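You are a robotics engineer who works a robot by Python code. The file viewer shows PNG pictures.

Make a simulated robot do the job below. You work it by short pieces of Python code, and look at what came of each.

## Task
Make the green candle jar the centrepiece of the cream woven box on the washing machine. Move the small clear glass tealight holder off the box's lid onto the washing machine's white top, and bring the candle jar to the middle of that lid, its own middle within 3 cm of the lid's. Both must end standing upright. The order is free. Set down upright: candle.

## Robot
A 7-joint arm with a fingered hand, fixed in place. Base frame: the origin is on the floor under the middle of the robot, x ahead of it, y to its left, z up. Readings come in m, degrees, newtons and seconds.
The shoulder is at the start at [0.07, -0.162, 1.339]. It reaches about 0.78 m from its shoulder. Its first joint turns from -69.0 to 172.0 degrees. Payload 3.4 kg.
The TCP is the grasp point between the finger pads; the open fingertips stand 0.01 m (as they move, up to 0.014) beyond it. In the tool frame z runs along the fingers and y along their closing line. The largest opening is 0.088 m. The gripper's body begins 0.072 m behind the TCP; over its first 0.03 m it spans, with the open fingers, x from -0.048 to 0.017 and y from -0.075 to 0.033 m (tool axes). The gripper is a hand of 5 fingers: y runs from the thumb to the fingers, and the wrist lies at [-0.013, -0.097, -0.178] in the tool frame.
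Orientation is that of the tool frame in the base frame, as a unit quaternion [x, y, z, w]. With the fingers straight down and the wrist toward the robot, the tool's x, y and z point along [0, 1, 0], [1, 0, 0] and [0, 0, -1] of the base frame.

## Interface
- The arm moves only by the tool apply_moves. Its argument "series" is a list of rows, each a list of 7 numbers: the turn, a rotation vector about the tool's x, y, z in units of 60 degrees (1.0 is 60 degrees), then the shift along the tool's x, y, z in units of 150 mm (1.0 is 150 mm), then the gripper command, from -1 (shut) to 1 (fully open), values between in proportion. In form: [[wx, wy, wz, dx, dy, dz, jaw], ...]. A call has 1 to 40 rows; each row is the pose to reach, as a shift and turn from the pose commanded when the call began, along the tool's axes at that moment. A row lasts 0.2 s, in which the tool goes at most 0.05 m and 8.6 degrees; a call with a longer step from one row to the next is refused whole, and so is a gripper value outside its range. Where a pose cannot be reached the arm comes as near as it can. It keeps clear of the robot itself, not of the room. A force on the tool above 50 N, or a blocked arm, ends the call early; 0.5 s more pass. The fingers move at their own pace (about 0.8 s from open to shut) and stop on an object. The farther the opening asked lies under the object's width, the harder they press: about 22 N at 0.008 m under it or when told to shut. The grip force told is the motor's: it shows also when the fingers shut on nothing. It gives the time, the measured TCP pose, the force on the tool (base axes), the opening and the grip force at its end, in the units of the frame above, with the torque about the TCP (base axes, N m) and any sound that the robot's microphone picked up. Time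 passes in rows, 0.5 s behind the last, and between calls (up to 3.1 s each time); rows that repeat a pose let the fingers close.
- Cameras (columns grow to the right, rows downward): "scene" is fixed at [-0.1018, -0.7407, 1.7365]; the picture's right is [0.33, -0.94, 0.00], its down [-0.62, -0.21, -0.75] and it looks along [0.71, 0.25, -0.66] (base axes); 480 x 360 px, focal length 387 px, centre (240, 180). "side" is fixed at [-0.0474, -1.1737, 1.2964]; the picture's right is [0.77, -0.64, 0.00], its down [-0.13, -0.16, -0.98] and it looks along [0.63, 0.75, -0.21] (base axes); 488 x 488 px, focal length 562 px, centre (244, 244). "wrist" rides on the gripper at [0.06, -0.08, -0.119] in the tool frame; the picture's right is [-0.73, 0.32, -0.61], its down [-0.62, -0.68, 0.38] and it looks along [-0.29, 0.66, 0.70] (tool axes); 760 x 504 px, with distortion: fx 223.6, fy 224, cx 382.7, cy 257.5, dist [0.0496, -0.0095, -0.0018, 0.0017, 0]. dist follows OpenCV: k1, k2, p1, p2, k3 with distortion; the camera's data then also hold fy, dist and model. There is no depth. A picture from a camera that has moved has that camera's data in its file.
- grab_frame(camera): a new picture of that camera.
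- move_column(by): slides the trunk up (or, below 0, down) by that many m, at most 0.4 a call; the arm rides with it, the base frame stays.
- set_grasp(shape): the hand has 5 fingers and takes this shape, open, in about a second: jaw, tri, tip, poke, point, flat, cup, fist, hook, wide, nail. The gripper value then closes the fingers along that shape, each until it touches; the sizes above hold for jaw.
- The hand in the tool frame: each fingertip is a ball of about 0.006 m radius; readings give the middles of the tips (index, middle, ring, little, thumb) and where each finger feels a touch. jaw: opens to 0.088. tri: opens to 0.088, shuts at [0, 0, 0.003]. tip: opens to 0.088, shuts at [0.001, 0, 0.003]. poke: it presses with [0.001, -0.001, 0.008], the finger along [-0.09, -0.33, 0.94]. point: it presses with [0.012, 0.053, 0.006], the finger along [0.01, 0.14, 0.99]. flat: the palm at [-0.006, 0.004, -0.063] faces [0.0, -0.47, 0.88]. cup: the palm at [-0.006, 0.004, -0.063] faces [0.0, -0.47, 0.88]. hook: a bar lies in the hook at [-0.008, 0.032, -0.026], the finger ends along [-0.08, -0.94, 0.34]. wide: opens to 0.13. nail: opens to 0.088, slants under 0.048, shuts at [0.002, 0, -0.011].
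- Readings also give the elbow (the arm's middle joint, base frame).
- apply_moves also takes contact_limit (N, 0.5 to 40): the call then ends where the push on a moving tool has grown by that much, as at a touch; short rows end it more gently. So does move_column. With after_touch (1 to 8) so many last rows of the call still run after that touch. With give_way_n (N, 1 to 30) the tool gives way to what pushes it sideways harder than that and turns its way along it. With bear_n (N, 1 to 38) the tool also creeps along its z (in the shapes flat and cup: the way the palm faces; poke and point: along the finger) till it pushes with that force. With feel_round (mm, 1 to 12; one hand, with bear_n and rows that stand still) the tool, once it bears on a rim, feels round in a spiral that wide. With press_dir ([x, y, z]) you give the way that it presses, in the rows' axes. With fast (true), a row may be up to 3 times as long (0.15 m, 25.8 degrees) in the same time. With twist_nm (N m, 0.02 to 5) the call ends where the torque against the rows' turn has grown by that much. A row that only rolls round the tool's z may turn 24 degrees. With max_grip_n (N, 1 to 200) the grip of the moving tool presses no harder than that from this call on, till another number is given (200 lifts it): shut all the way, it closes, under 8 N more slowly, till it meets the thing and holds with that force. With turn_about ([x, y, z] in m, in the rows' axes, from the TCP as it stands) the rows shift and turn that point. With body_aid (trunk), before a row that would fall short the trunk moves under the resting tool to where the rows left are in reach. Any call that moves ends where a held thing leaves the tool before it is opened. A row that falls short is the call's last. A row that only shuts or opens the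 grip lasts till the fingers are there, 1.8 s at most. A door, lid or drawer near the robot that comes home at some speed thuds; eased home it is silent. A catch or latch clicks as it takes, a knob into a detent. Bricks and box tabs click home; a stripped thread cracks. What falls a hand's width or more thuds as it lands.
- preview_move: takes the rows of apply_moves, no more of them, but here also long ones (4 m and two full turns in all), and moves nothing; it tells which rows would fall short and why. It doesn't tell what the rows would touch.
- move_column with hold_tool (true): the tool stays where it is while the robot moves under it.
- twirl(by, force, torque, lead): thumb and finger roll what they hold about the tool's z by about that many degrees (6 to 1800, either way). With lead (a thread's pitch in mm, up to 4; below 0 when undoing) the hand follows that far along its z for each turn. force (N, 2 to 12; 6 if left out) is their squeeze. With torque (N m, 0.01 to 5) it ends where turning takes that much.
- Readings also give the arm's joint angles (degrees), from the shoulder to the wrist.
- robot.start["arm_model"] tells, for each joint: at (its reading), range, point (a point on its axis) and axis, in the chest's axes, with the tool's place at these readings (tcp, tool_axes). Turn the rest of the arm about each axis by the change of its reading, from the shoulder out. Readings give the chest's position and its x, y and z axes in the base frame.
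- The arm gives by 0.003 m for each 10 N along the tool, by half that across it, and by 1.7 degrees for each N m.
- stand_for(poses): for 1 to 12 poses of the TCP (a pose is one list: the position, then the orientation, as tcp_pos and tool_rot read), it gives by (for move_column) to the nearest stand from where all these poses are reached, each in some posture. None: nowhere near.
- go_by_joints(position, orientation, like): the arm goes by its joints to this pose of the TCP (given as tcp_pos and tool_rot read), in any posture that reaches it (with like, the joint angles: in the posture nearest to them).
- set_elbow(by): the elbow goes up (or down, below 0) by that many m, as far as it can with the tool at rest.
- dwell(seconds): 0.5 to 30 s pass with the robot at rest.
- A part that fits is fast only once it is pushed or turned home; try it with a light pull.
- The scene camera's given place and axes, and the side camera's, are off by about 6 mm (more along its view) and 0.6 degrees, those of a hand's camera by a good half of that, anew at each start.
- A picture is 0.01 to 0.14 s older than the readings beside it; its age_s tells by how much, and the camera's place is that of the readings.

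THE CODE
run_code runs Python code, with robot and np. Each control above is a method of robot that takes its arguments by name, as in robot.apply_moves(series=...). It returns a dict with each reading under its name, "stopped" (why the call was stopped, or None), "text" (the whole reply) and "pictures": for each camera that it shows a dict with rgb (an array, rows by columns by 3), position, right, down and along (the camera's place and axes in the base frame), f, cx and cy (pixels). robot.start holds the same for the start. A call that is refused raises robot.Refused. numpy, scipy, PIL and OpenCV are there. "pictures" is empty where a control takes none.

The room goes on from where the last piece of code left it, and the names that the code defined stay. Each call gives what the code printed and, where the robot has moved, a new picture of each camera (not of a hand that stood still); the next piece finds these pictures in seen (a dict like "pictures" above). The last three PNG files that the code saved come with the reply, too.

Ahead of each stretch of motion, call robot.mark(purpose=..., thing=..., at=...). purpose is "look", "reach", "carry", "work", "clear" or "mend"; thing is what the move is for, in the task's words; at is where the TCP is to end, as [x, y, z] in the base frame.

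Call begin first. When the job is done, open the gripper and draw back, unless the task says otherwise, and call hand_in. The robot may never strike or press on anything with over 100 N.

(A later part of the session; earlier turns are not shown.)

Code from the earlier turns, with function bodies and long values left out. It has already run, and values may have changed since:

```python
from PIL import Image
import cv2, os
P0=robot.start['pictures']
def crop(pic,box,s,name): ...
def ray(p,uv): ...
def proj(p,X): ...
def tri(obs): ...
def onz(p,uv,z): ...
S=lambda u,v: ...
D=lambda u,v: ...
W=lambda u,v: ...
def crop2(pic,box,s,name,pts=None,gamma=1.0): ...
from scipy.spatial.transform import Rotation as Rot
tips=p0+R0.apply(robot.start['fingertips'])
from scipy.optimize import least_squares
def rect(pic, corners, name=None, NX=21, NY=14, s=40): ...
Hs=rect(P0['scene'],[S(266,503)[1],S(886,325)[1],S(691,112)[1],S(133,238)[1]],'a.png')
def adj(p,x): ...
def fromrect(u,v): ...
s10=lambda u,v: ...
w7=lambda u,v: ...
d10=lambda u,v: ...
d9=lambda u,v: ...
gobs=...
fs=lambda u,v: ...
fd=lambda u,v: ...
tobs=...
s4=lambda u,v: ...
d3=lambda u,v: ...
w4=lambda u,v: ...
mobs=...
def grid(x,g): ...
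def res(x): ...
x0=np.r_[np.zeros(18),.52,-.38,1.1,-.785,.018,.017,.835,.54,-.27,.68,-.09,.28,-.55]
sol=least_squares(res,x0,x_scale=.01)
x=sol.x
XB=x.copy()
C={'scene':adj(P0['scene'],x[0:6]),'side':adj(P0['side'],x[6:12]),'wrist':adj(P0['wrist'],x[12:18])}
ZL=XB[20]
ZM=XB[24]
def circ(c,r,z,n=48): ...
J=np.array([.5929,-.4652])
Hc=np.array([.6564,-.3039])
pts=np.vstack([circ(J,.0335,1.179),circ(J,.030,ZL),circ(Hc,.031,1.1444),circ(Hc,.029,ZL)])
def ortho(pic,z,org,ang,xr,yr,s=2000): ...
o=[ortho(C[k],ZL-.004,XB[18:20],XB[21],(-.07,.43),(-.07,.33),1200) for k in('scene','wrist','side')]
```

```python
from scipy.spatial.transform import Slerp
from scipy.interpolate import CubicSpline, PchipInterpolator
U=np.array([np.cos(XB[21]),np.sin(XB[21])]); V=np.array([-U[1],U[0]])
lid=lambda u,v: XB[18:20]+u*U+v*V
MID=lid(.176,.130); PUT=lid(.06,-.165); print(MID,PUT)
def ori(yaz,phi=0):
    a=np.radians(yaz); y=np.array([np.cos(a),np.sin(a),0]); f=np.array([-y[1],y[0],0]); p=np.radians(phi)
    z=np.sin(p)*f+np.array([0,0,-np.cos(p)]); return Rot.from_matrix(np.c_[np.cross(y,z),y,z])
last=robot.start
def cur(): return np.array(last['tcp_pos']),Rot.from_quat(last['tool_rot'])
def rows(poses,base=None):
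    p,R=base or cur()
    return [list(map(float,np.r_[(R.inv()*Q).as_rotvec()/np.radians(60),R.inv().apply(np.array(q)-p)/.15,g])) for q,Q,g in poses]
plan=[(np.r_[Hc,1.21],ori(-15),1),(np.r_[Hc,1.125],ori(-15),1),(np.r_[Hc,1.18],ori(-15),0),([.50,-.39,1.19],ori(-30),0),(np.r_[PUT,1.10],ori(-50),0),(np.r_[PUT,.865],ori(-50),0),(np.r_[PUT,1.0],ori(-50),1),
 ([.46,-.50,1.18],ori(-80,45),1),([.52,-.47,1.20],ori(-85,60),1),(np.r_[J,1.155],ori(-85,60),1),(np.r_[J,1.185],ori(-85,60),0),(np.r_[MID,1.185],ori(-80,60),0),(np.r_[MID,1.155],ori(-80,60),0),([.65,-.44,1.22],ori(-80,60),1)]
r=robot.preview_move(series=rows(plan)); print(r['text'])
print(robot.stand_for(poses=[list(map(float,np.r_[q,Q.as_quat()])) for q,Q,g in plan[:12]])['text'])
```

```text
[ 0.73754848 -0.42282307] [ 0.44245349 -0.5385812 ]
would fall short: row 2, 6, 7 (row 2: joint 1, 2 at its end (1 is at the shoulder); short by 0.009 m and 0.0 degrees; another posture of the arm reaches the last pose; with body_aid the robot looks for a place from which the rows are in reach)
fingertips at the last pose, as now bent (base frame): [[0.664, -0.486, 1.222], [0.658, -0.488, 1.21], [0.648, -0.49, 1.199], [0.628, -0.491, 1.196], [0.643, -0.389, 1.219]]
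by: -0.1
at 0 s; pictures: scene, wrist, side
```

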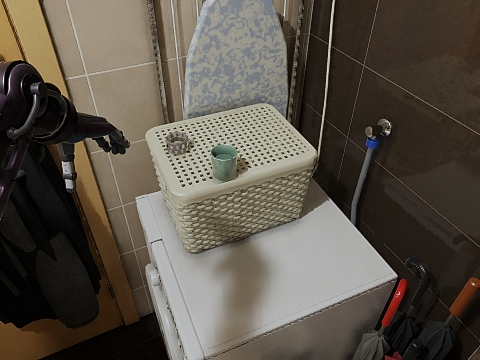

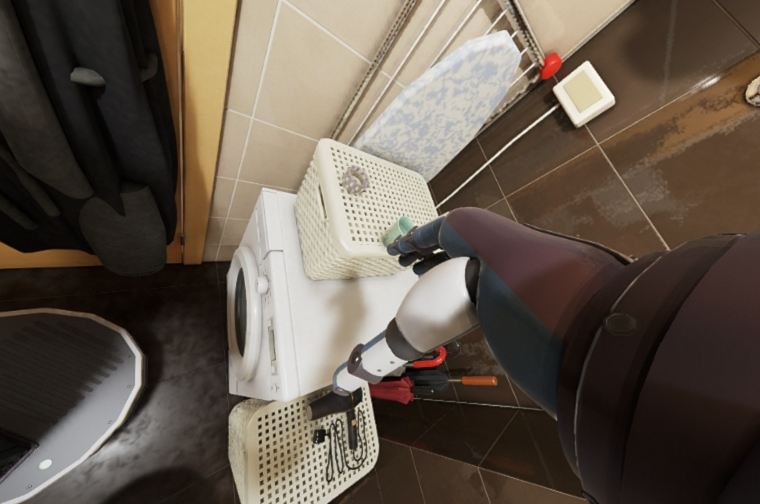

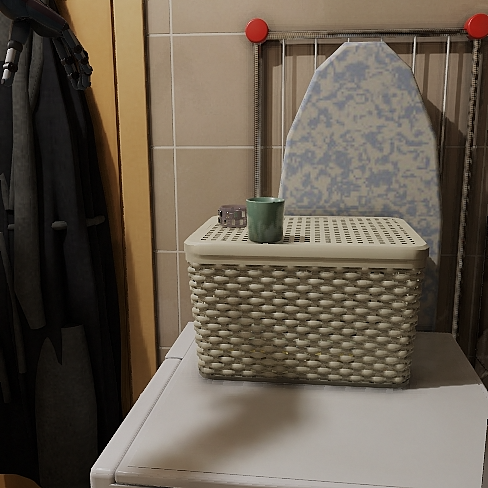

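```python
AM=robot.start['arm_model']; q0=np.array(AM['at']); RNG=np.array(AM['range']); PT=np.array(AM['point']); AX=np.array(AM['axis']); AX/=np.linalg.norm(AX,axis=1)[:,None]
CH=np.array(robot.start['chest position']); CA=np.array(robot.start['chest axes']).T
TA=Rot.from_matrix(np.array(AM['tool_axes']).T).as_matrix()
def fk(q,dz=0,full=False):
    R=np.eye(3);t=np.zeros(3);pts=[]
    for i in range(7):
        pts.append(R@PT[i]+t)
        Ri=Rot.from_rotvec(AX[i]*np.radians(q[i]-q0[i])).as_matrix()
        t=t+R@(PT[i]-Ri@PT[i]); R=R@Ri
    o=CH+[0,0,dz]
    p=o+CA@(R@np.array(AM['tcp'])+t); RR=CA@R@TA
    if full: return p,RR,np.array([o+CA@a for a in pts])
    return p,RR
print(fk(q0,full=True))
def ik(p,Q,qs,dz=0):
    def f(q):
        a,RR=fk(q,dz); return np.r_[(a-p)*1000,Rot.from_matrix(RR@Q.as_matrix().T).as_rotvec()*200,(q-qs)*.002]
    s=least_squares(f,np.clip(qs,RNG[:,0]+.01,RNG[:,1]-.01),bounds=(RNG[:,0],RNG[:,1]),max_nfev=60)
    return s.x,np.linalg.norm(s.fun[:6])
rng=np.random.default_rng(0)
def sols(p,Q,dz=0,n=25):
    out=[]
    for i in range(n):
        q,e=ik(np.array(p),Q,rng.uniform(RNG[:,0],RNG[:,1]),dz)
        if e<.5: out.append(q)
    out.sort(key=lambda q:q[2]); 
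    for q in out: print('  ',q.round(0),fk(q,dz,True)[2][3].round(2))
for i in (1,5,9,12):
    print(i,plan[i][0]); sols(plan[i][0],plan[i][1],-.1)
```

```text
(array([ 0.26535615, -0.36950265,  1.361345  ]), array([[-3.99776029e-04,  1.00000001e+00, -5.98673649e-04],
       [ 1.00000038e+00,  4.00128744e-04, -2.10036772e-03],
       [-2.09998791e-03, -5.99973473e-04, -1.00000051e+00]]), array([[ 0.07001826, -0.09568628,  1.33773803],
       [ 0.07003149, -0.16218651,  1.33768508],
       [ 0.02253056, -0.23844914,  1.36057657],
       [-0.0670823 , -0.42423128,  1.43148697],
       [ 0.00858656, -0.4268201 ,  1.47673421],
       [ 0.16853393, -0.38183139,  1.53924994],
       [ 0.2016647 , -0.3819238 ,  1.49537265]]))
1 [ 0.6564 -0.3039  1.125 ]
   [ 120.   37. -138.   66.  100.  -46.   42.] [ 0.3  -0.33  1.35]
   [ 119.   38. -136.   66.  -82.   47. -138.] [ 0.3  -0.34  1.35]
   [ 110.   43. -114.   66.  -97.   57. -138.] [ 0.3  -0.35  1.31]
   [ 104.   44. -102.   66. -103.   63. -139.] [ 0.31 -0.36  1.29]
   [  86.   43.  -66.   66. -123.   77. -145.] [ 0.31 -0.35  1.23]
   [ 80.  41. -55.  66.  50. -81.  32.] [ 0.32 -0.35  1.21]
   [ 80.  41. -55.  66.  50. -81.  32.] [ 0.32 -0.35  1.21]
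   [ -58.  144.   38.   66.  -77.   44. -139.] [ 0.3  -0.33  1.36]
   [-64. 140.  51.  66.  93. -50.  43.] [ 0.3  -0.34  1.33]
   [109. -13. 113.  66.  89.  52. 138.] [ 0.36 -0.12  1.33]
   [112. -12. 119.  66. -96. -48. -42.] [ 0.36 -0.12  1.34]
   [117.  -8. 131.  66.  72.  41. 141.] [ 0.35 -0.14  1.36]
   [ 123.   -1.  147.   66. -129.  -32.  -31.] [ 0.34 -0.17  1.39]
   [123.  -1. 147.  66.  51.  32. 149.] [ 0.34 -0.17  1.39]
5 [ 0.44245349 -0.5385812   0.865     ]
   [  98.   71. -147.   80.   44.  -32.  101.] [ 0.19 -0.45  1.23]
   [  93.   73. -138.   80. -136.   35.  -83.] [ 0.18 -0.45  1.22]
   [  91.   73. -136.   80.   44.  -35.   96.] [ 0.18 -0.45  1.22]
   [  91.   74. -136.   80.   44.  -35.   96.] [ 0.18 -0.45  1.22]
   [  75.   76. -113.   80.   44.  -39.   89.] [ 0.16 -0.46  1.2 ]
   [  61.   77.  -96.   80. -137.   42.  -95.] [ 0.15 -0.46  1.19]
   [ 47.  77. -77.  80.  42. -44.  81.] [ 0.14 -0.46  1.18]
   [ 46.  77. -76.  80.  42. -45.  81.] [ 0.14 -0.46  1.18]
   [  26.   74.  -49.   80. -140.   49. -106.] [ 0.13 -0.45  1.15]
   [ 20.  72. -39.  80.  39. -51.  71.] [ 0.13 -0.45  1.14]
   [ 13.  69. -28.  80.  37. -53.  67.] [ 0.12 -0.45  1.13]
   [ 12.  34.  25.  80.  11. -71.  23.] [ 0.15 -0.34  1.  ]
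   [ 67.   6. 103.  80. 142.  51. 125.] [ 0.35 -0.22  1.11]
   [ 81.  11. 121.  80. -44. -40. -73.] [ 0.36 -0.25  1.18]
   [ 88.  16. 131.  80. 136.  33.  94.] [ 0.36 -0.27  1.21]
   [ 91.  19. 135.  80. 136.  30.  89.] [ 0.36 -0.28  1.22]
   [  95.   24.  142.   80.  -41.  -25. -103.] [ 0.35 -0.3   1.24]
   [ 98.  27. 147.  80. 143.  22.  66.] [ 0.34 -0.32  1.25]
9 [ 0.5929 -0.4652  1.155 ]
   [ 133.   68. -147.   98. -151.   53.  -14.] [ 0.18 -0.44  1.31]
   [  98.   76. -101.   98.   27.  -60.  150.] [ 0.17 -0.45  1.25]
   [ 44.  68. -31.  98.  21. -68. 129.] [ 0.18 -0.44  1.16]
   [ 39.  63. -21.  98.  19. -70. 123.] [ 0.18 -0.43  1.14]
   [ 39.  63. -20.  98.  19. -70. 123.] [ 0.19 -0.43  1.14]
   [ 34.  45.   2.  98.  10. -76. 102.] [ 0.22 -0.38  1.07]
   [ 36.  33.  14.  98.   3. -77.  87.] [ 0.24 -0.34  1.05]
   [ -39.  120.   16.   98. -151.   48.   -2.] [ 0.19 -0.43  1.35]
   [ 41.  20.  25.  98.  -5. -77.  71.] [ 0.28 -0.28  1.04]
   [ 43.  18.  28.  98.  -7. -77.  68.] [ 0.29 -0.27  1.04]
   [ 43.  17.  29.  98.  -7. -76.  67.] [ 0.29 -0.27  1.04]
   [  53.    4.   44.   98.  164.   73. -133.] [ 0.33 -0.2   1.07]
   [  56.    1.   48.   98.  162.   71. -138.] [ 0.34 -0.19  1.08]
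   [ 62.  -4.  56.  98. -21. -68.  34.] [ 0.35 -0.17  1.1 ]
   [ 66.  -6.  62.  98. -23. -66.  28.] [ 0.36 -0.15  1.13]
   [ 77. -11.  75.  98. -27. -61.  14.] [ 0.37 -0.13  1.17]
   [ 79. -11.  77.  98. -27. -59.  12.] [ 0.37 -0.13  1.18]
   [126.   4. 136.  98. 164.  34. 116.] [ 0.33 -0.2   1.4 ]
12 [ 0.73754848 -0.42282307  1.155     ]
   [ 105.   44. -124.   57. -136.   37.  -28.] [ 0.3  -0.36  1.28]
   [ 103.   45. -120.   57. -137.   38.  -30.] [ 0.3  -0.36  1.28]
   [  99.   46. -110.   57. -140.   41.  -35.] [ 0.3  -0.37  1.26]
   [  92.   47.  -95.   57. -145.   44.  -41.] [ 0.3  -0.37  1.24]
   [  87.   47.  -84.   57. -149.   47.  -46.] [ 0.3  -0.37  1.23]
   [  86.   47.  -82.   57. -149.   47.  -47.] [ 0.3  -0.37  1.22]
   [ 85.  47. -80.  57.  30. -47. 132.] [ 0.3  -0.37  1.22]
   [  76.   45.  -60.   57. -157.   51.  -57.] [ 0.3  -0.36  1.19]
   [  69.   41.  -42.   57. -164.   53.  -66.] [ 0.31 -0.35  1.17]
   [ 65.  36. -28.  57.  10. -55. 106.] [ 0.31 -0.33  1.15]
   [ 64.  34. -23.  57.   7. -55. 103.] [ 0.32 -0.33  1.15]
   [ -64.  147.   20.   57. -126.   25.   -7.] [ 0.32 -0.32  1.33]
   [ -64.  147.   20.   57. -126.   25.   -7.] [ 0.32 -0.32  1.33]
   [ -64.  147.   20.   57. -126.   25.   -7.] [ 0.32 -0.32  1.33]
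   [ -65.  146.   23.   57. -127.   26.   -9.] [ 0.32 -0.33  1.32]
   [ 73.   1.  52.  57. -34. -45.  52.] [ 0.37 -0.19  1.16]
   [  75.   -0.   58.   57.  143.   43. -133.] [ 0.37 -0.18  1.17]
   [106.   1. 126.  57. -54. -15.  -6.] [ 0.37 -0.19  1.3 ]
   [108.   3. 132.  57. -51. -12. -14.] [ 0.37 -0.2   1.31]
at 0 s; pictures: none, as the robot has not moved
```

```python
for dz in (0,-.05,-.1):
    print('dz',dz)
    q=np.array([105,45,-110,66,83,-57,42.])
    for p,Q,g in plan:
        q,e=ik(np.array(p),Q,q,dz); print('  ',np.round(p,3),q.round(0),round(e,1),fk(q,dz,True)[2][3].round(2))
qh,e=ik(np.r_[Hc,1.21],ori(-15),np.array([115,45,-110,66,83,-57,42.]),0)
print(qh)
for t in np.linspace(0,1,11):
    p,RR,pp=fk(q0+(qh-q0)*t,0,True); print(p.round(3),RR[:,2].round(2),pp[3].round(2))
for i in (5,12):
    print(robot.stand_for(poses=[list(map(float,np.r_[q,Q.as_quat()])) for q,Q,g in plan[i:i+1]])['text'])
```

```text
dz 0
   [ 0.656 -0.304  1.21 ] [ 106.   44. -111.   67.   80.  -57.   43.] 0.0 [ 0.31 -0.36  1.4 ]
   [ 0.656 -0.304  1.125] [  98.   44. -113.   67.   74.  -48.   50.] 0.0 [ 0.31 -0.36  1.36]
   [ 0.656 -0.304  1.18 ] [ 103.   44. -111.   67.   78.  -55.   46.] 0.0 [ 0.31 -0.36  1.38]
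   [ 0.5  -0.39  1.19] [ 112.   76. -110.  106.   62.  -72.   65.] 0.0 [ 0.17 -0.46  1.37]
   [ 0.442 -0.539  1.1  ] [ 104.   87. -117.   93.   55.  -60.   69.] 0.0 [ 0.11 -0.47  1.34]
   [ 0.442 -0.539  0.865] [  58.   63. -112.   60.   37.  -26.  103.] 0.0 [ 0.21 -0.42  1.24]
   [ 0.442 -0.539  1.   ] [  74.   80. -105.   85.   46.  -45.   82.] 0.0 [ 0.14 -0.46  1.31]
   [ 0.46 -0.5   1.18] [ 89.  98. -97. 114.  33. -55. 133.] 0.0 [ 0.05 -0.47  1.33]
   [ 0.52 -0.47  1.2 ] [ 86.  88. -98. 113.  16. -59. 160.] 0.0 [ 0.11 -0.47  1.33]
   [ 0.593 -0.465  1.155] [  81.   73. -100.   94.   12.  -54.  167.] 0.0 [ 0.18 -0.45  1.31]
   [ 0.593 -0.465  1.185] [ 85.  75. -98.  96.  17. -56. 161.] 0.0 [ 0.18 -0.45  1.32]
   [ 0.738 -0.423  1.185] [ 85.  46. -98.  54.  27. -39. 149.] 0.0 [ 0.3  -0.36  1.31]
   [ 0.738 -0.423  1.155] [ 81.  44. -97.  51.  24. -37. 154.] 0.0 [ 0.31 -0.36  1.3 ]
   [ 0.65 -0.44  1.22] [ 88.  66. -96.  86.  24. -51. 151.] 0.0 [ 0.22 -0.43  1.33]
dz -0.05
   [ 0.656 -0.304  1.21 ] [ 110.   42. -108.   63.   83.  -63.   39.] 0.0 [ 0.3  -0.35  1.37]
   [ 0.656 -0.304  1.125] [ 103.   44. -111.   67.   77.  -54.   46.] 0.0 [ 0.31 -0.36  1.33]
   [ 0.656 -0.304  1.18 ] [ 108.   43. -109.   65.   81.  -60.   41.] 0.0 [ 0.3  -0.35  1.35]
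   [ 0.5  -0.39  1.19] [ 124.   74. -115.  104.   69.  -76.   61.] 0.0 [ 0.17 -0.45  1.34]
   [ 0.442 -0.539  1.1  ] [ 118.   88. -121.   94.   58.  -68.   63.] 0.0 [ 0.11 -0.47  1.29]
   [ 0.442 -0.539  0.865] [  72.   69. -122.   72.   40.  -31.  101.] 0.0 [ 0.19 -0.44  1.23]
   [ 0.442 -0.539  1.   ] [  89.   84. -111.   90.   51.  -52.   76.] 0.0 [ 0.13 -0.47  1.28]
   [ 0.46 -0.5   1.18] [ 104.   99. -100.  115.   42.  -63.  122.] 0.0 [ 0.05 -0.47  1.28]
   [ 0.52 -0.47  1.2 ] [ 101.   89. -103.  114.   25.  -63.  150.] 0.0 [ 0.1  -0.47  1.29]
   [ 0.593 -0.465  1.155] [  93.   75. -105.   97.   20.  -56.  160.] 0.0 [ 0.18 -0.45  1.29]
   [ 0.593 -0.465  1.185] [  97.   76. -103.   98.   24.  -58.  154.] 0.0 [ 0.17 -0.45  1.29]
   [ 0.738 -0.423  1.185] [  93.   47. -102.   56.   35.  -42.  144.] 0.0 [ 0.3  -0.37  1.29]
   [ 0.738 -0.423  1.155] [  89.   46. -102.   55.   31.  -40.  149.] 0.0 [ 0.3  -0.37  1.28]
   [ 0.65 -0.44  1.22] [  98.   66. -100.   86.   32.  -54.  145.] 0.0 [ 0.22 -0.43  1.3 ]
dz -0.1
   [ 0.656 -0.304  1.21 ] [ 113.   40. -104.   57.   84.  -69.   34.] 0.0 [ 0.31 -0.34  1.33]
   [ 0.656 -0.304  1.125] [ 106.   44. -106.   66.   79.  -61.   42.] 0.0 [ 0.31 -0.36  1.3 ]
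   [ 0.656 -0.304  1.18 ] [ 111.   42. -104.   61.   82.  -66.   37.] 0.0 [ 0.31 -0.35  1.32]
   [ 0.5  -0.39  1.19] [ 131.   71. -115.  100.   74.  -81.   57.] 0.0 [ 0.17 -0.45  1.31]
   [ 0.442 -0.539  1.1  ] [ 126.   87. -120.   93.   61.  -75.   58.] 0.0 [ 0.11 -0.47  1.25]
   [ 0.442 -0.539  0.865] [  86.   75. -128.   80.   44.  -37.   94.] 0.0 [ 0.17 -0.45  1.21]
   [ 0.442 -0.539  1.   ] [ 102.   87. -115.   93.   55.  -60.   69.] 0.0 [ 0.11 -0.47  1.23]
   [ 0.46 -0.5   1.18] [ 117.   98. -102.  113.   48.  -71.  114.] 0.0 [ 0.06 -0.47  1.23]
   [ 0.52 -0.47  1.2 ] [ 113.   89. -105.  113.   33.  -67.  141.] 0.0 [ 0.1  -0.47  1.24]
   [ 0.593 -0.465  1.155] [ 104.   75. -108.   98.   27.  -59.  152.] 0.0 [ 0.17 -0.45  1.25]
   [ 0.593 -0.465  1.185] [ 107.   75. -106.   98.   31.  -61.  147.] 0.0 [ 0.17 -0.45  1.26]
   [ 0.738 -0.423  1.185] [  99.   47. -104.   56.   41.  -44.  138.] 0.0 [ 0.3  -0.37  1.27]
   [ 0.738 -0.423  1.155] [  96.   47. -104.   57.   38.  -42.  142.] 0.0 [ 0.3  -0.37  1.25]
   [ 0.65 -0.44  1.22] [ 107.   65. -102.   85.   39.  -56.  138.] 0.0 [ 0.22 -0.43  1.28]
[ 107.84168996   43.20200783 -113.46691697   66.51986287   81.71306454
  -56.15309132   43.4866019 ]
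[ 0.265 -0.37   1.361] [-0. -0. -1.] [-0.07 -0.42  1.43]
[ 0.304 -0.384  1.345] [ 0.04  0.15 -0.99] [-0.04 -0.45  1.4 ]
[ 0.347 -0.391  1.324] [ 0.05  0.27 -0.96] [ 0.   -0.46  1.38]
[ 0.391 -0.39   1.299] [ 0.05  0.36 -0.93] [ 0.04 -0.47  1.36]
[ 0.436 -0.381  1.272] [ 0.02  0.41 -0.91] [ 0.09 -0.47  1.35]
[ 0.479 -0.367  1.247] [-0.01  0.43 -0.9 ] [ 0.13 -0.47  1.34]
[ 0.519 -0.349  1.224] [-0.04  0.41 -0.91] [ 0.17 -0.45  1.34]
[ 0.557 -0.332  1.206] [-0.06  0.36 -0.93] [ 0.21 -0.44  1.35]
[ 0.591 -0.317  1.195] [-0.06  0.27 -0.96] [ 0.25 -0.41  1.36]
[ 0.624 -0.308  1.196] [-0.05  0.15 -0.99] [ 0.28 -0.39  1.38]
[ 0.656 -0.304  1.21 ] [ 0. -0. -1.] [ 0.31 -0.35  1.4 ]
by: -0.2
by: -0.1
at 0 s; pictures: scene, wrist, side
```

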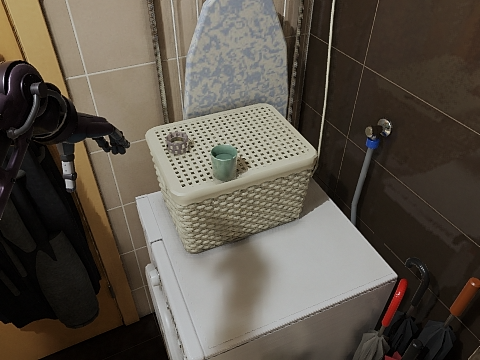

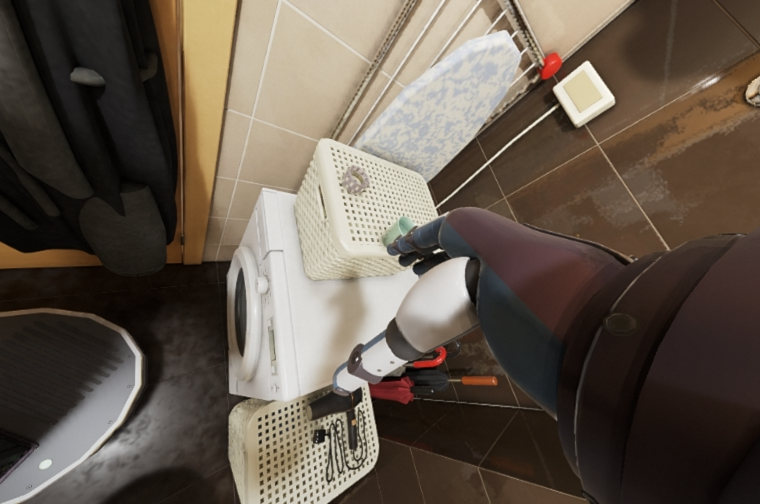

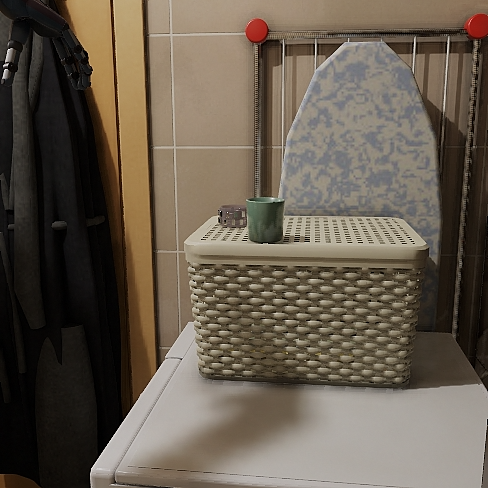

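```python
robot.mark(purpose="reach",thing="tealight holder",at=[float(Hc[0]),float(Hc[1]),1.125])
r=robot.set_grasp(shape='tri'); print(r['text'])
r=robot.go_by_joints(position=[float(Hc[0]),float(Hc[1]),1.22],orientation=list(map(float,ori(-15).as_quat())),like=[106,44,-110,66,81,-58,42]); last=r
print(r['text'])
```

```text
time: 0.9
tcp_pos: [0.2647, -0.3723, 1.3614]
tool_rot: [0.708, 0.707, 0.001, 0.001]
wrist_force: [0.8, -0.4, 0.7]
wrist_torque: [0.0, 0.0, 0.0]
width: 0.0864
grasp_force: 0.1
shape: tri
fingertips: [[0.0067, 0.0494, 0.0023], [-0.0071, 0.0496, 0.0031], [-0.0213, -0.0069, -0.0418], [-0.0322, -0.0066, -0.0461], [-0.0008, -0.0496, 0.0009]]
joint angles: [64.5, 124.8, -29.5, 125.7, 116.8, -74.9, 15.1]
elbow: [-0.0683, -0.4212, 1.4319]
trunk travel left (down, up): [-0.825, 0.115]
chest position: [-0.001, -0.0037, 1.3377]
chest axes: [[1.0, 0.0, 0.0007], [0.0, 1.0, 0.0023], [-0.0007, -0.0023, 1.0]]
time: 4.4
tcp_pos: [0.6563, -0.3051, 1.2198]
tool_rot: [0.794, 0.608, -0.001, -0.002]
wrist_force: [0.3, 0.3, -0.2]
wrist_torque: [-0.02, 0.02, -0.02]
width: 0.0864
grasp_force: 0.0
shape: tri
fingertips: [[0.0067, 0.0494, 0.0023], [-0.0071, 0.0496, 0.0031], [-0.0213, -0.0057, -0.0465], [-0.0317, -0.007, -0.0517], [-0.0008, -0.0496, 0.0009]]
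joint angles: [84.8, 44.1, -71.6, 67.3, 58.6, -72.6, 37.8]
elbow: [0.3124, -0.3548, 1.3485]
trunk travel left (down, up): [-0.825, 0.115]
chest position: [0.0013, -0.0031, 1.3614]
chest axes: [[1.0, 0.0, -0.0011], [0.0, 1.0, 0.002], [0.0011, -0.002, 1.0]]
at 4 s; pictures: scene, wrist, side
```

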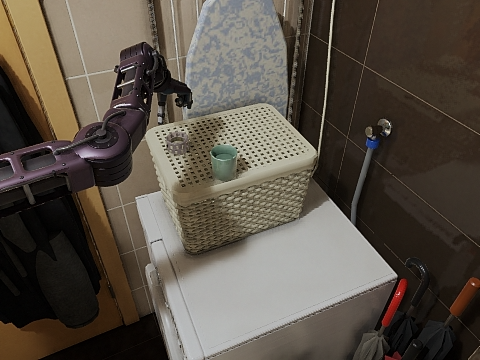

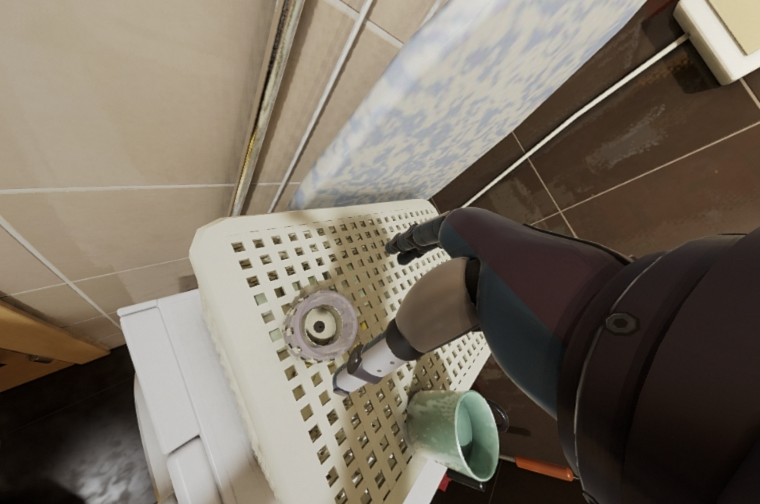

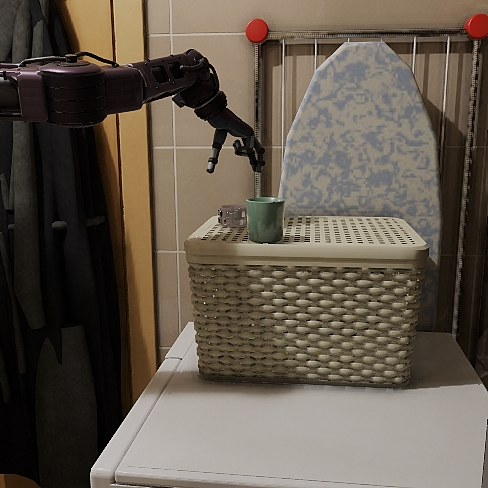

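```python
P1=dict(seen)
def wadj(p):
    # carry the fitted wrist-camera offset along with the camera
    B0=np.c_[P0['wrist']['right'],P0['wrist']['down'],P0['wrist']['along']]; B=np.c_[p['right'],p['down'],p['along']]
    T=B@B0.T; return adj(p,np.r_[T@XB[12:15],T@XB[15:18]])
def cams(P): return {'scene':adj(P['scene'],XB[0:6]),'side':adj(P['side'],XB[6:12]),'wrist':wadj(P['wrist'])}
C1=cams(P1)
p,R=cur(); tips1=p+R.apply(last['fingertips'])
gp=[grid(XB[18:24],(i,j)) for i in range(0,21) for j in range(15)]
pts=np.vstack([circ(Hc,.029,1.1444),circ(J,.0325,1.179),gp])
crop2(C1['wrist'],(220,190,520,500),3,'a.png',pts)
crop2(C1['side'],(180,100,300,250),7,'b.png',tips1,.6)
crop2(C1['wrist'],(270,275,375,380),9,'c.png',np.vstack([circ(Hc,.029,1.1444),circ(Hc,.029,ZL)]))
```

```text
at 4 s; pictures: a.png, b.png, c.png
```

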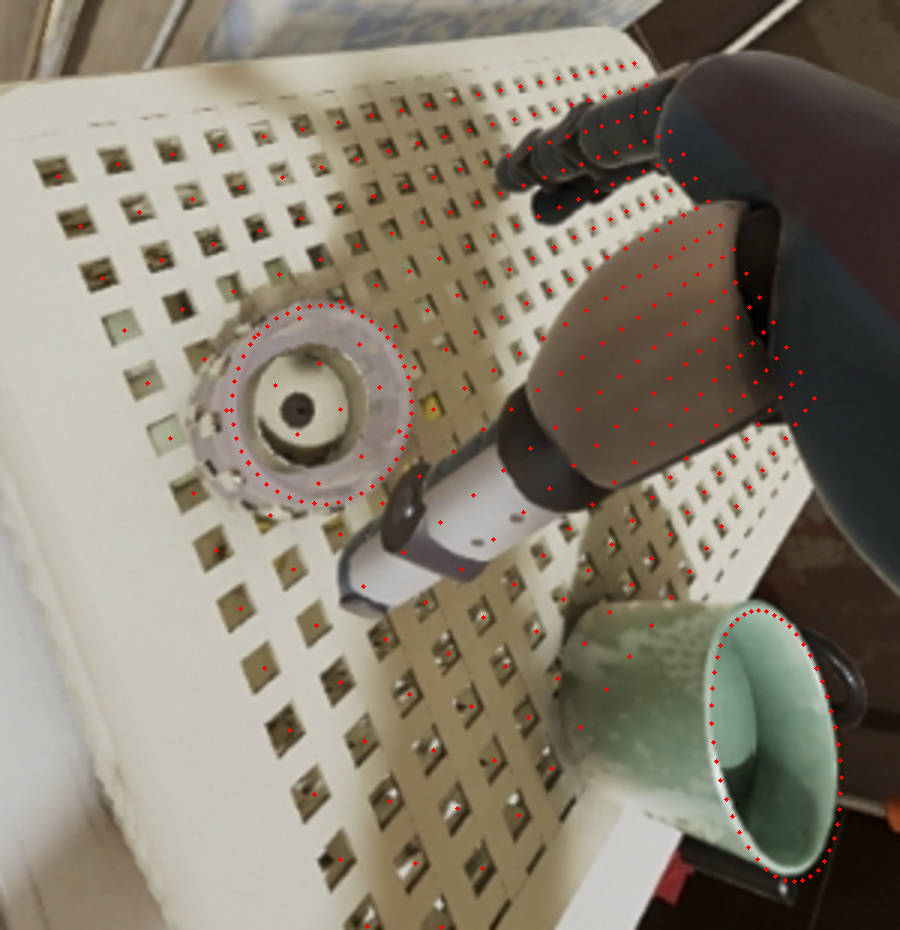

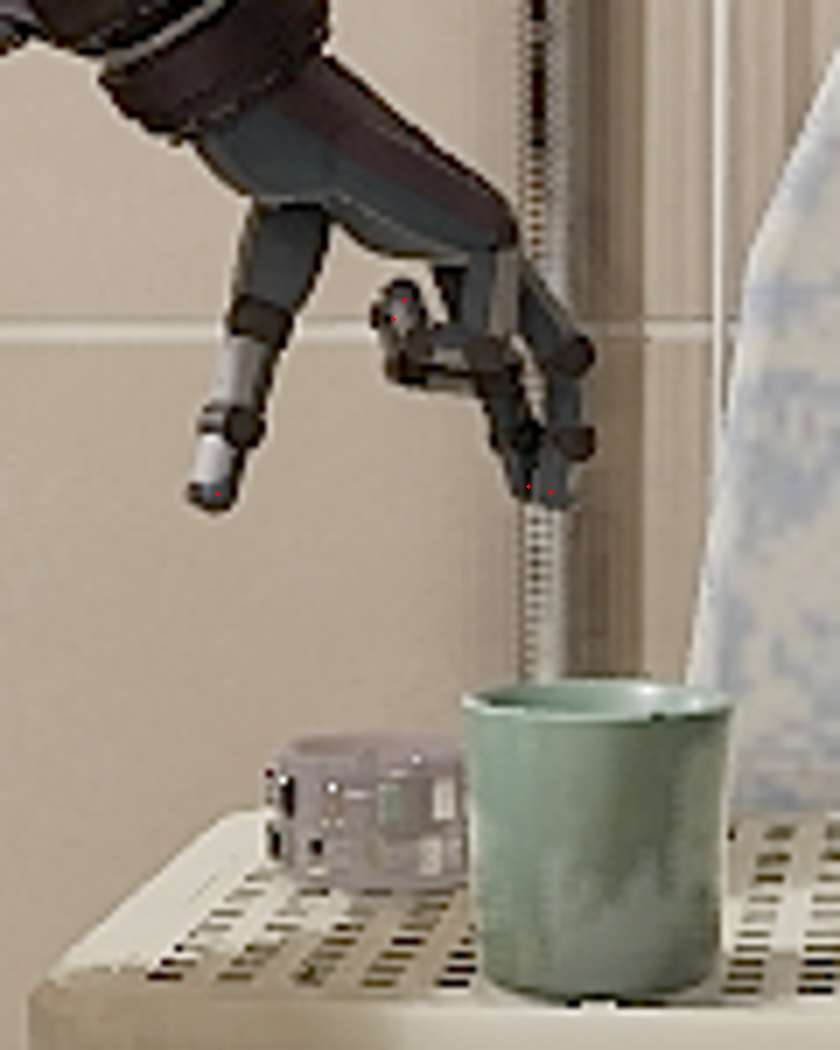

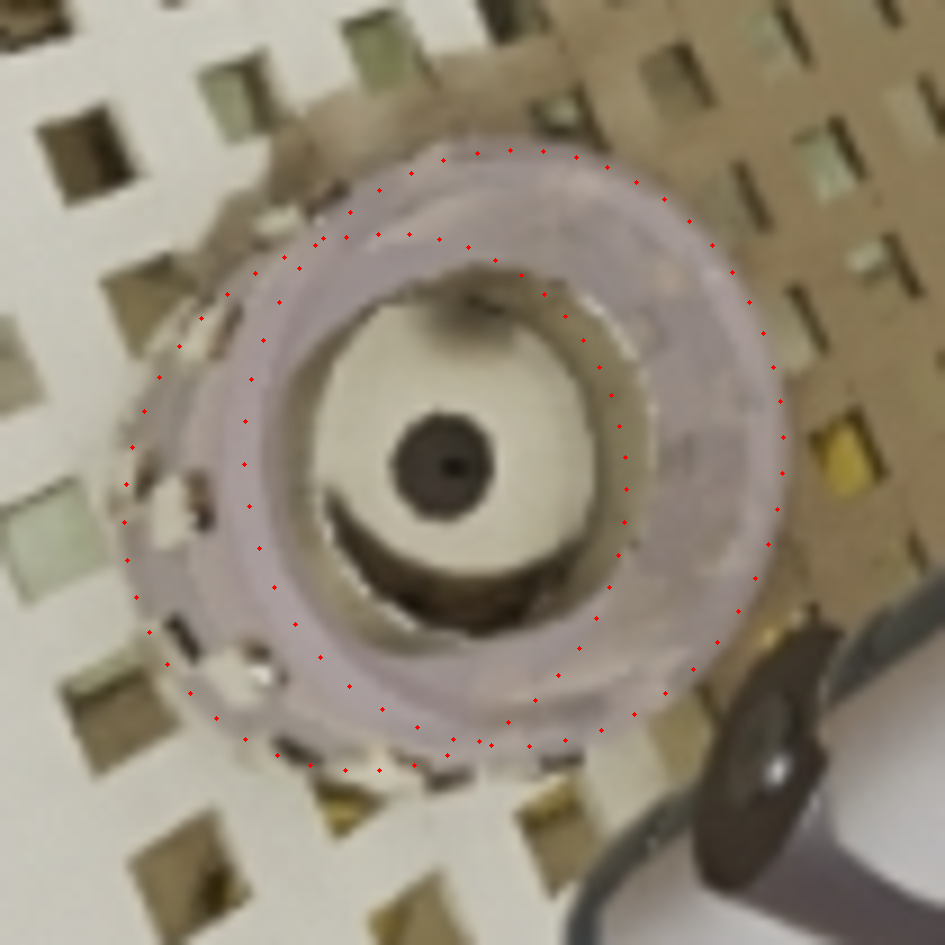

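```python
def path(wps,vmax=.04,wmax=7.5,ease=2.5):
    """smooth rows through waypoints [(pos,Rot,grip)], first = where we are"""
    P=np.array([w[0] for w in wps],float); Rs=Rot.concatenate([w[1] for w in wps]); G=np.array([w[2] for w in wps],float)
    d=np.maximum(np.linalg.norm(np.diff(P,axis=0),axis=1)/vmax,np.degrees((Rs[:-1].inv()*Rs[1:]).magnitude())/wmax)+1e-6
    t=np.r_[0,np.cumsum(d)]; f=PchipInterpolator(t,P) if len(P)>2 else (lambda s:P[0]+np.outer(s/t[-1],P[1]-P[0])); sl=Slerp(t,Rs)
    tt=np.linspace(0,t[-1],2000); X=f(tt); RR=sl(tt)
    c=np.r_[0,np.cumsum(np.maximum(np.linalg.norm(np.diff(X,axis=0),axis=1)/vmax,np.degrees((RR[:-1].inv()*RR[1:]).magnitude())/wmax))]
    n=int(np.ceil(c[-1]+ease)); k=np.arange(n)+.5
    v=np.minimum(1,np.minimum(k,n-k)/ease); s=np.cumsum(v); s=s/s[-1]*c[-1]
    ts=np.clip(np.interp(s,c,tt),0,t[-1])
    return [(a,sl(b),float(np.interp(b,t,G))) for a,b in zip(f(ts),ts)]
def go(poses,**k):
    global last
    last=robot.apply_moves(series=rows(poses),**k); print(last['text']); return last
p,R=cur()
HG=np.array([.6563,-.3039,1.128])
ps=path([(p,R,1),(HG,ori(-15),1)],vmax=.025)
print(len(ps))
r=go(ps)
if not r['stopped']:
    p,R=cur()
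    r=robot.apply_moves(series=[[0,0,0,0,0,0,-1]],max_grip_n=12); last=r; print(r['text'])
```

```text
7
time: 6.1
tcp_pos: [0.6569, -0.3036, 1.1279]
tool_rot: [0.793, 0.609, 0.001, 0.002]
wrist_force: [0.7, 0.5, 1.1]
wrist_torque: [0.01, 0.01, -0.01]
width: 0.0864
grasp_force: 0.2
shape: tri
fingertips: [[0.0067, 0.0494, 0.0023], [-0.0071, 0.0496, 0.0031], [-0.0213, -0.0057, -0.0465], [-0.0317, -0.007, -0.0517], [-0.0008, -0.0496, 0.0009]]
joint angles: [74.3, 43.8, -72.2, 67.3, 52.9, -62.5, 42.1]
elbow: [0.3026, -0.357, 1.3047]
joints allow a turn about the tool's z of: [70.0, -60.0]
trunk travel left (down, up): [-0.848, 0.092]
chest position: [0.0014, -0.0031, 1.3614]
chest axes: [[1.0, 0.0, -0.0012], [0.0, 1.0, 0.002], [0.0012, -0.002, 1.0]]
time: 8.2
tcp_pos: [0.6568, -0.3036, 1.128]
tool_rot: [0.793, 0.609, 0.001, 0.001]
wrist_force: [0.0, -0.7, -0.2]
mean force: [0.01, 0.11, -0.03]
wrist_torque: [0.04, 0.01, 0.02]
width: 0.052
grasp_force: 12.2
shape: tri
fingertips: [[0.007, 0.0315, 0.002], [-0.008, 0.0329, 0.003], [-0.0215, -0.006, -0.0512], [-0.03, -0.0072, -0.0556], [0.0004, -0.0334, 0.0033]]
touch: [[0.0059, 0.0277, 0.0025], [-0.0073, 0.0286, 0.0031], -, -, [0.0004, -0.0287, 0.0027]]
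joint angles: [74.3, 43.8, -72.2, 67.3, 52.9, -62.5, 42.1]
elbow: [0.3026, -0.357, 1.3047]
joints allow a turn about the tool's z of: [70.0, -60.0]
trunk travel left (down, up): [-0.848, 0.092]
chest position: [0.0014, -0.0031, 1.3614]
chest axes: [[1.0, 0.0, -0.0012], [0.0, 1.0, 0.002], [0.0012, -0.002, 1.0]]
at 8 s; pictures: scene, wrist, side
```

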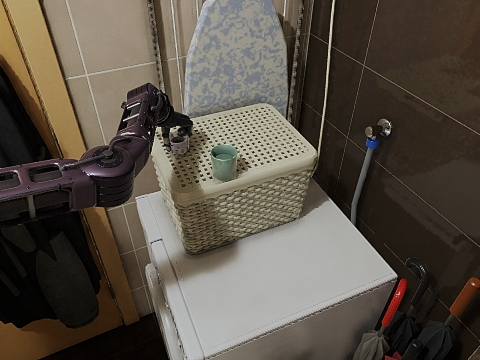

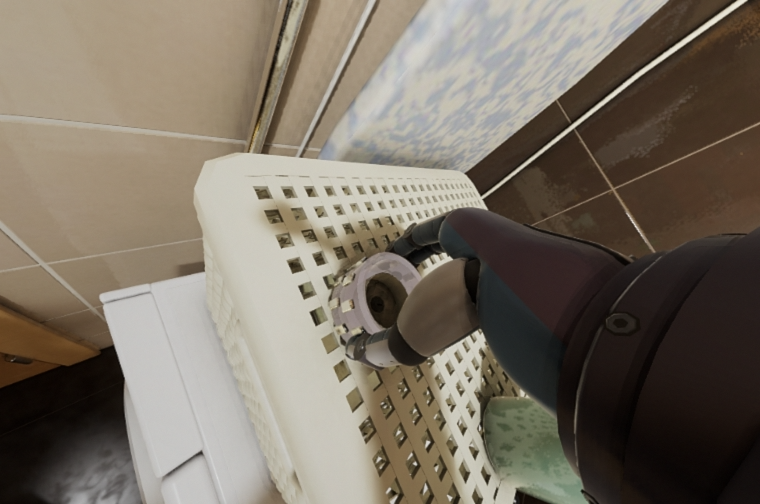

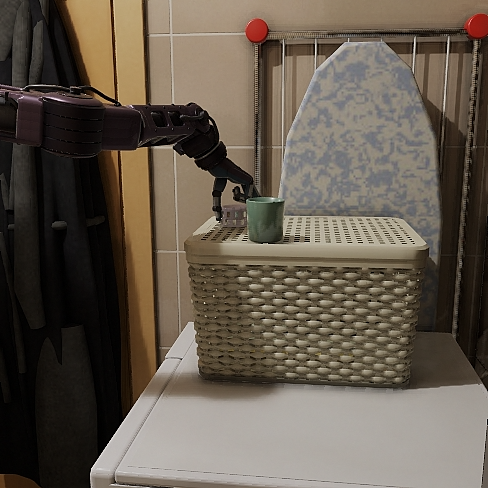

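```python
P2=dict(seen)
PUT=lid(.07,-.17); print(PUT)
p,R=cur()
wp=[(p,R,-1),(p+[0,0,.025],R,-1),([.63,-.315,1.172],ori(-17),-1),([.52,-.37,1.172],ori(-28),-1),([.455,-.47,1.15],ori(-42),-1),(np.r_[PUT,1.04],ori(-50),-1),(np.r_[PUT,.888],ori(-50),-1)]
ps=path(wp,vmax=.035)
for a,Q,g in ps:
    l=a[:2]-XB[18:20]; print(a.round(3),'u,v',round(l@U,3),round(l@V,3),'jar',round(np.linalg.norm(a[:2]-J),3))
print(robot.preview_move(series=rows(ps))['text'])
```

```text
[ 0.44559509 -0.54931108]
[ 0.657 -0.304  1.135] u,v 0.034 0.152 jar 0.174
[ 0.656 -0.304  1.155] u,v 0.034 0.152 jar 0.173
[ 0.63  -0.315  1.172] u,v 0.024 0.125 jar 0.155
[ 0.599 -0.328  1.172] u,v 0.012 0.093 jar 0.137
[ 0.567 -0.342  1.172] u,v 0.001 0.061 jar 0.126
[ 0.537 -0.358  1.172] u,v -0.008 0.028 jar 0.121
[ 0.511 -0.379  1.172] u,v -0.011 -0.007 jar 0.119
[ 0.489 -0.405  1.168] u,v -0.006 -0.04 jar 0.12
[ 0.47  -0.433  1.162] u,v 0.002 -0.073 jar 0.127
[ 0.457 -0.463  1.153] u,v 0.014 -0.103 jar 0.136
[ 0.452 -0.492  1.136] u,v 0.032 -0.127 jar 0.144
[ 0.449 -0.516  1.112] u,v 0.048 -0.145 jar 0.153
[ 0.447 -0.536  1.084] u,v 0.061 -0.16 jar 0.162
[ 0.446 -0.548  1.052] u,v 0.069 -0.169 jar 0.169
[ 0.446 -0.549  1.018] u,v 0.07 -0.17 jar 0.17
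[ 0.446 -0.549  0.984] u,v 0.07 -0.17 jar 0.17
[ 0.446 -0.549  0.95 ] u,v 0.07 -0.17 jar 0.17
[ 0.446 -0.549  0.915] u,v 0.07 -0.17 jar 0.17
[ 0.446 -0.549  0.895] u,v 0.07 -0.17 jar 0.17
[ 0.446 -0.549  0.888] u,v 0.07 -0.17 jar 0.17
every row is in reach
fingertips at the last pose, as now bent (base frame): [[0.471, -0.568, 0.885], [0.461, -0.58, 0.885], [0.426, -0.558, 0.939], [0.419, -0.563, 0.944], [0.425, -0.524, 0.885]]
at 8 s; pictures: scene, wrist, side
```

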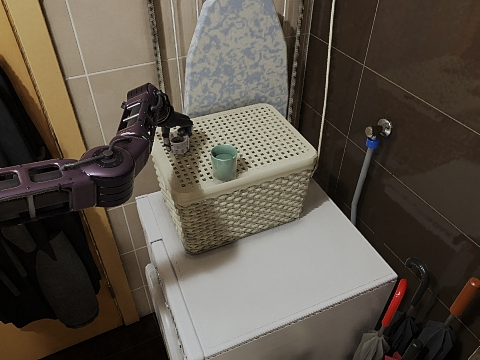

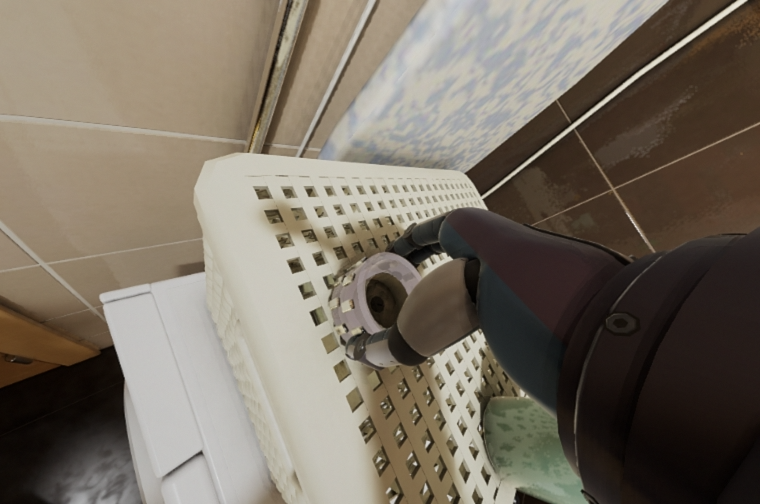

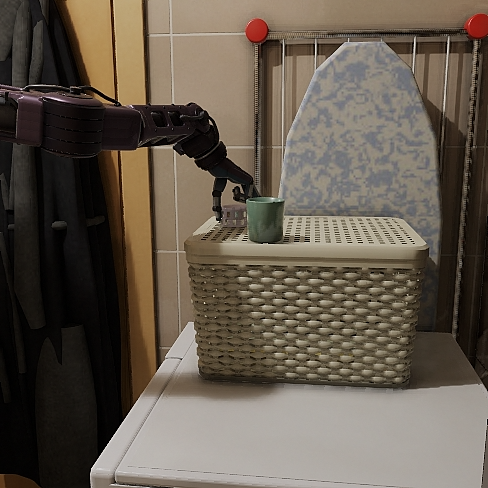

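```python
robot.mark(purpose="carry",thing="tealight holder",at=[float(PUT[0]),float(PUT[1]),.868])
r=go(ps)
```

```text
time: 13.5
tcp_pos: [0.4472, -0.5486, 0.8908]
tool_rot: [0.939, 0.344, -0.001, -0.001]
wrist_force: [0.0, -0.1, -0.7]
wrist_torque: [0.03, 0.0, 0.0]
width: 0.0519
grasp_force: 12.2
shape: tri
fingertips: [[0.007, 0.0315, 0.002], [-0.008, 0.0329, 0.003], [-0.0209, -0.0051, -0.0544], [-0.0317, -0.0057, -0.0582], [0.0004, -0.0334, 0.0033]]
touch: [[0.0059, 0.0285, 0.0034], [-0.007, 0.029, 0.0027], -, -, [0.0003, -0.0284, 0.0033]]
joint angles: [42.7, 62.9, -83.9, 56.8, 39.3, -29.8, 84.7]
elbow: [0.1868, -0.4239, 1.2441]
joints allow a turn about the tool's z of: [60.0, -20.0]
trunk travel left (down, up): [-0.848, 0.092]
chest position: [-0.0009, -0.005, 1.3634]
chest axes: [[1.0, 0.0, -0.0005], [0.0, 1.0, 0.0027], [0.0005, -0.0027, 1.0]]
at 13 s; pictures: scene, wrist, side
```

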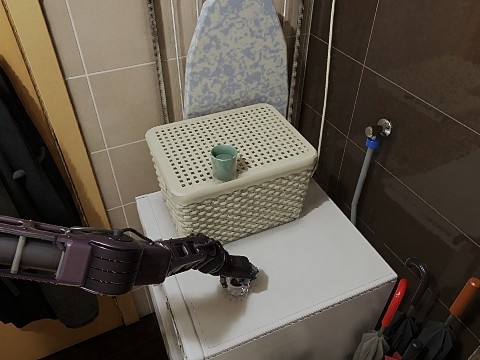

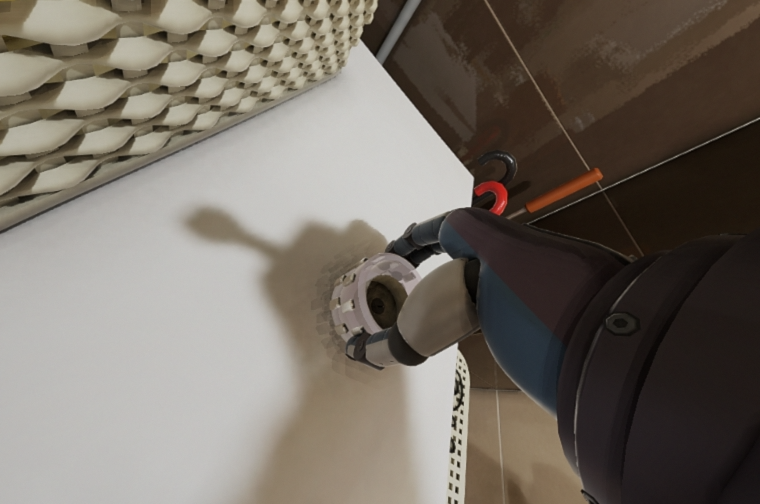

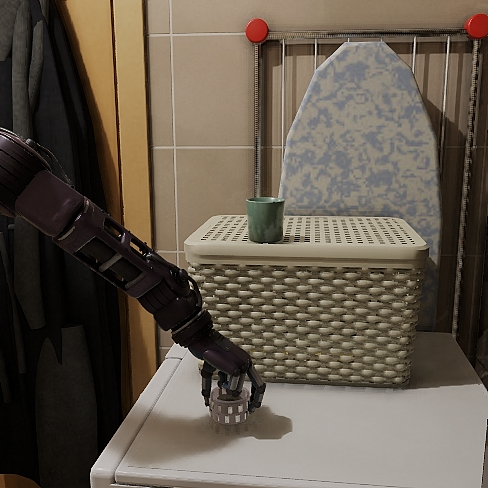

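```python
dz=[.005,.010,.014,.017,.0195,.0215,.0235,.0255,.0275,.0295,.0315]
last=robot.apply_moves(series=[[0,0,0,0,0,d/.15,-1] for d in dz],contact_limit=3); print(last['text'])
```

```text
time: 15.3
tcp_pos: [0.4441, -0.5491, 0.8703]
tool_rot: [0.939, 0.344, 0.0, -0.001]
wrist_force: [0.0, 0.5, -0.3]
wrist_torque: [0.0, -0.01, 0.01]
width: 0.0518
grasp_force: 11.6
shape: tri
fingertips: [[0.007, 0.0315, 0.002], [-0.008, 0.0329, 0.003], [-0.0209, -0.0051, -0.0544], [-0.0317, -0.0057, -0.0582], [0.0004, -0.0334, 0.0033]]
touch: [[0.0059, 0.0275, 0.0027], [-0.0067, 0.0286, 0.003], -, -, [-0.0007, -0.0289, 0.0029]]
joint angles: [42.7, 59.1, -87.0, 50.2, 40.4, -25.9, 85.3]
elbow: [0.1939, -0.4128, 1.2321]
joints allow a turn about the tool's z of: [50.0, -20.0]
trunk travel left (down, up): [-0.849, 0.091]
chest position: [0.0007, -0.0037, 1.3631]
chest axes: [[1.0, 0.0, -0.0003], [0.0, 1.0, 0.0025], [0.0003, -0.0025, 1.0]]
stopped in row 7: the force on the tool changed by as much as was asked; the commanded pose now lies on the row's line, as far along as the tool got
at 15 s; pictures: scene, wrist, side
```

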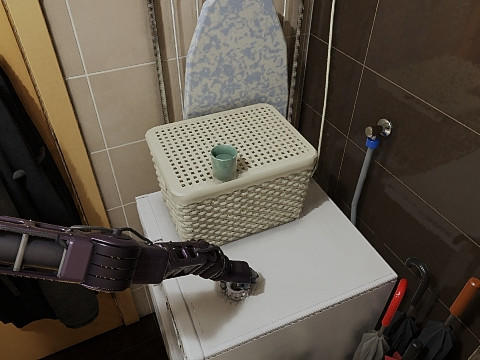

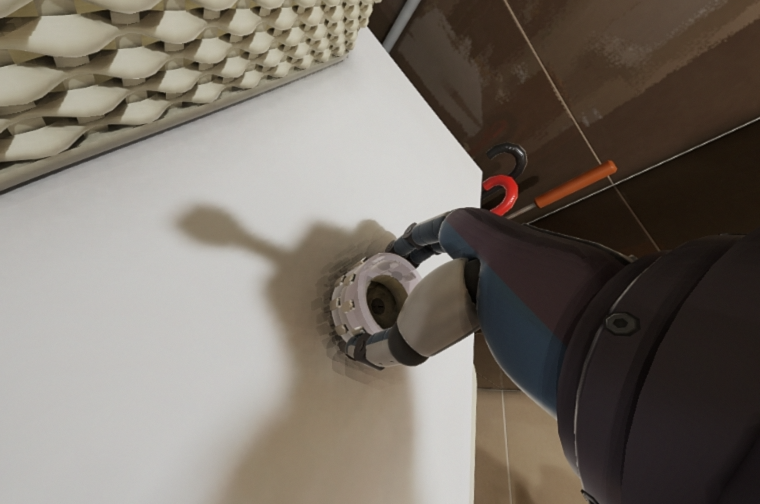

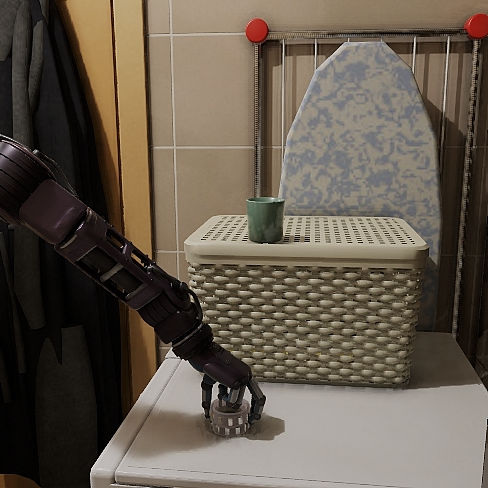

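```python
P3=dict(seen)
p,R=cur(); HP=p.copy()
QJ=ori(-80,60); FW=np.array([np.cos(np.radians(10)),np.sin(np.radians(10)),0])
JG=np.r_[J,1.158]+.001*FW
PRE=JG-.08*FW+[0,0,.028]
wp=[(p,R,1),(p+[0,0,.05],R,1),([.444,-.535,1.05],ori(-62,22),1),([.468,-.497,1.165],ori(-76,50),1),(PRE,QJ,1)]
ps=[(p,R,1)]+path(wp,vmax=.042,wmax=7.5)
for a,Q,g in ps:
    pts=a+Q.apply([[0,-.057,0],[0,.062,0],[.09,-.08,-.119],[-.048,.05,-.01]])
    print(a.round(3),'v',((pts[:,:2]-XB[18:20])@V).round(3),pts[:,2].round(3))
print(robot.preview_move(series=rows(ps+[(JG,QJ,1),(JG+[0,0,.025],QJ,0),(np.r_[MID,1.183],QJ,0),(np.r_[MID,1.155],QJ,0)]))['text'])
```

```text
[ 0.444 -0.549  0.87 ] v [-0.168 -0.174 -0.077 -0.221] [0.87 0.87 0.99 0.88]
[ 0.444 -0.549  0.878] v [-0.168 -0.174 -0.077 -0.221] [0.878 0.878 0.998 0.888]
[ 0.444 -0.549  0.903] v [-0.168 -0.174 -0.077 -0.221] [0.903 0.902 1.022 0.912]
[ 0.444 -0.549  0.942] v [-0.166 -0.176 -0.082 -0.223] [0.942 0.943 1.066 0.949]
[ 0.444 -0.545  0.981] v [-0.16  -0.177 -0.089 -0.224] [0.981 0.982 1.113 0.984]
[ 0.444 -0.54   1.019] v [-0.153 -0.177 -0.096 -0.223] [1.018 1.019 1.158 1.015]
[ 0.444 -0.535  1.052] v [-0.146 -0.177 -0.104 -0.221] [1.052 1.052 1.197 1.043]
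[ 0.446 -0.528  1.083] v [-0.138 -0.175 -0.11  -0.216] [1.082 1.084 1.23  1.069]
[ 0.45  -0.52   1.112] v [-0.126 -0.17  -0.112 -0.207] [1.111 1.113 1.26  1.093]
[ 0.456 -0.51   1.138] v [-0.111 -0.161 -0.112 -0.195] [1.138 1.139 1.286 1.114]
[ 0.465 -0.5    1.16 ] v [-0.095 -0.151 -0.11  -0.18 ] [1.16  1.16  1.306 1.131]
[ 0.486 -0.489  1.177] v [-0.07  -0.131 -0.097 -0.156] [1.176 1.177 1.318 1.143]
[ 0.508 -0.481  1.184] v [-0.048 -0.111 -0.082 -0.133] [1.184 1.184 1.323 1.148]
[ 0.515 -0.479  1.186] v [-0.04  -0.105 -0.076 -0.126] [1.186 1.186 1.323 1.149]
every row is in reach
fingertips at the last pose, as now bent (base frame): [[0.751, -0.452, 1.159], [0.744, -0.456, 1.146], [0.682, -0.428, 1.163], [0.673, -0.428, 1.157], [0.736, -0.39, 1.153]]
at 15 s; pictures: scene, wrist, side
```

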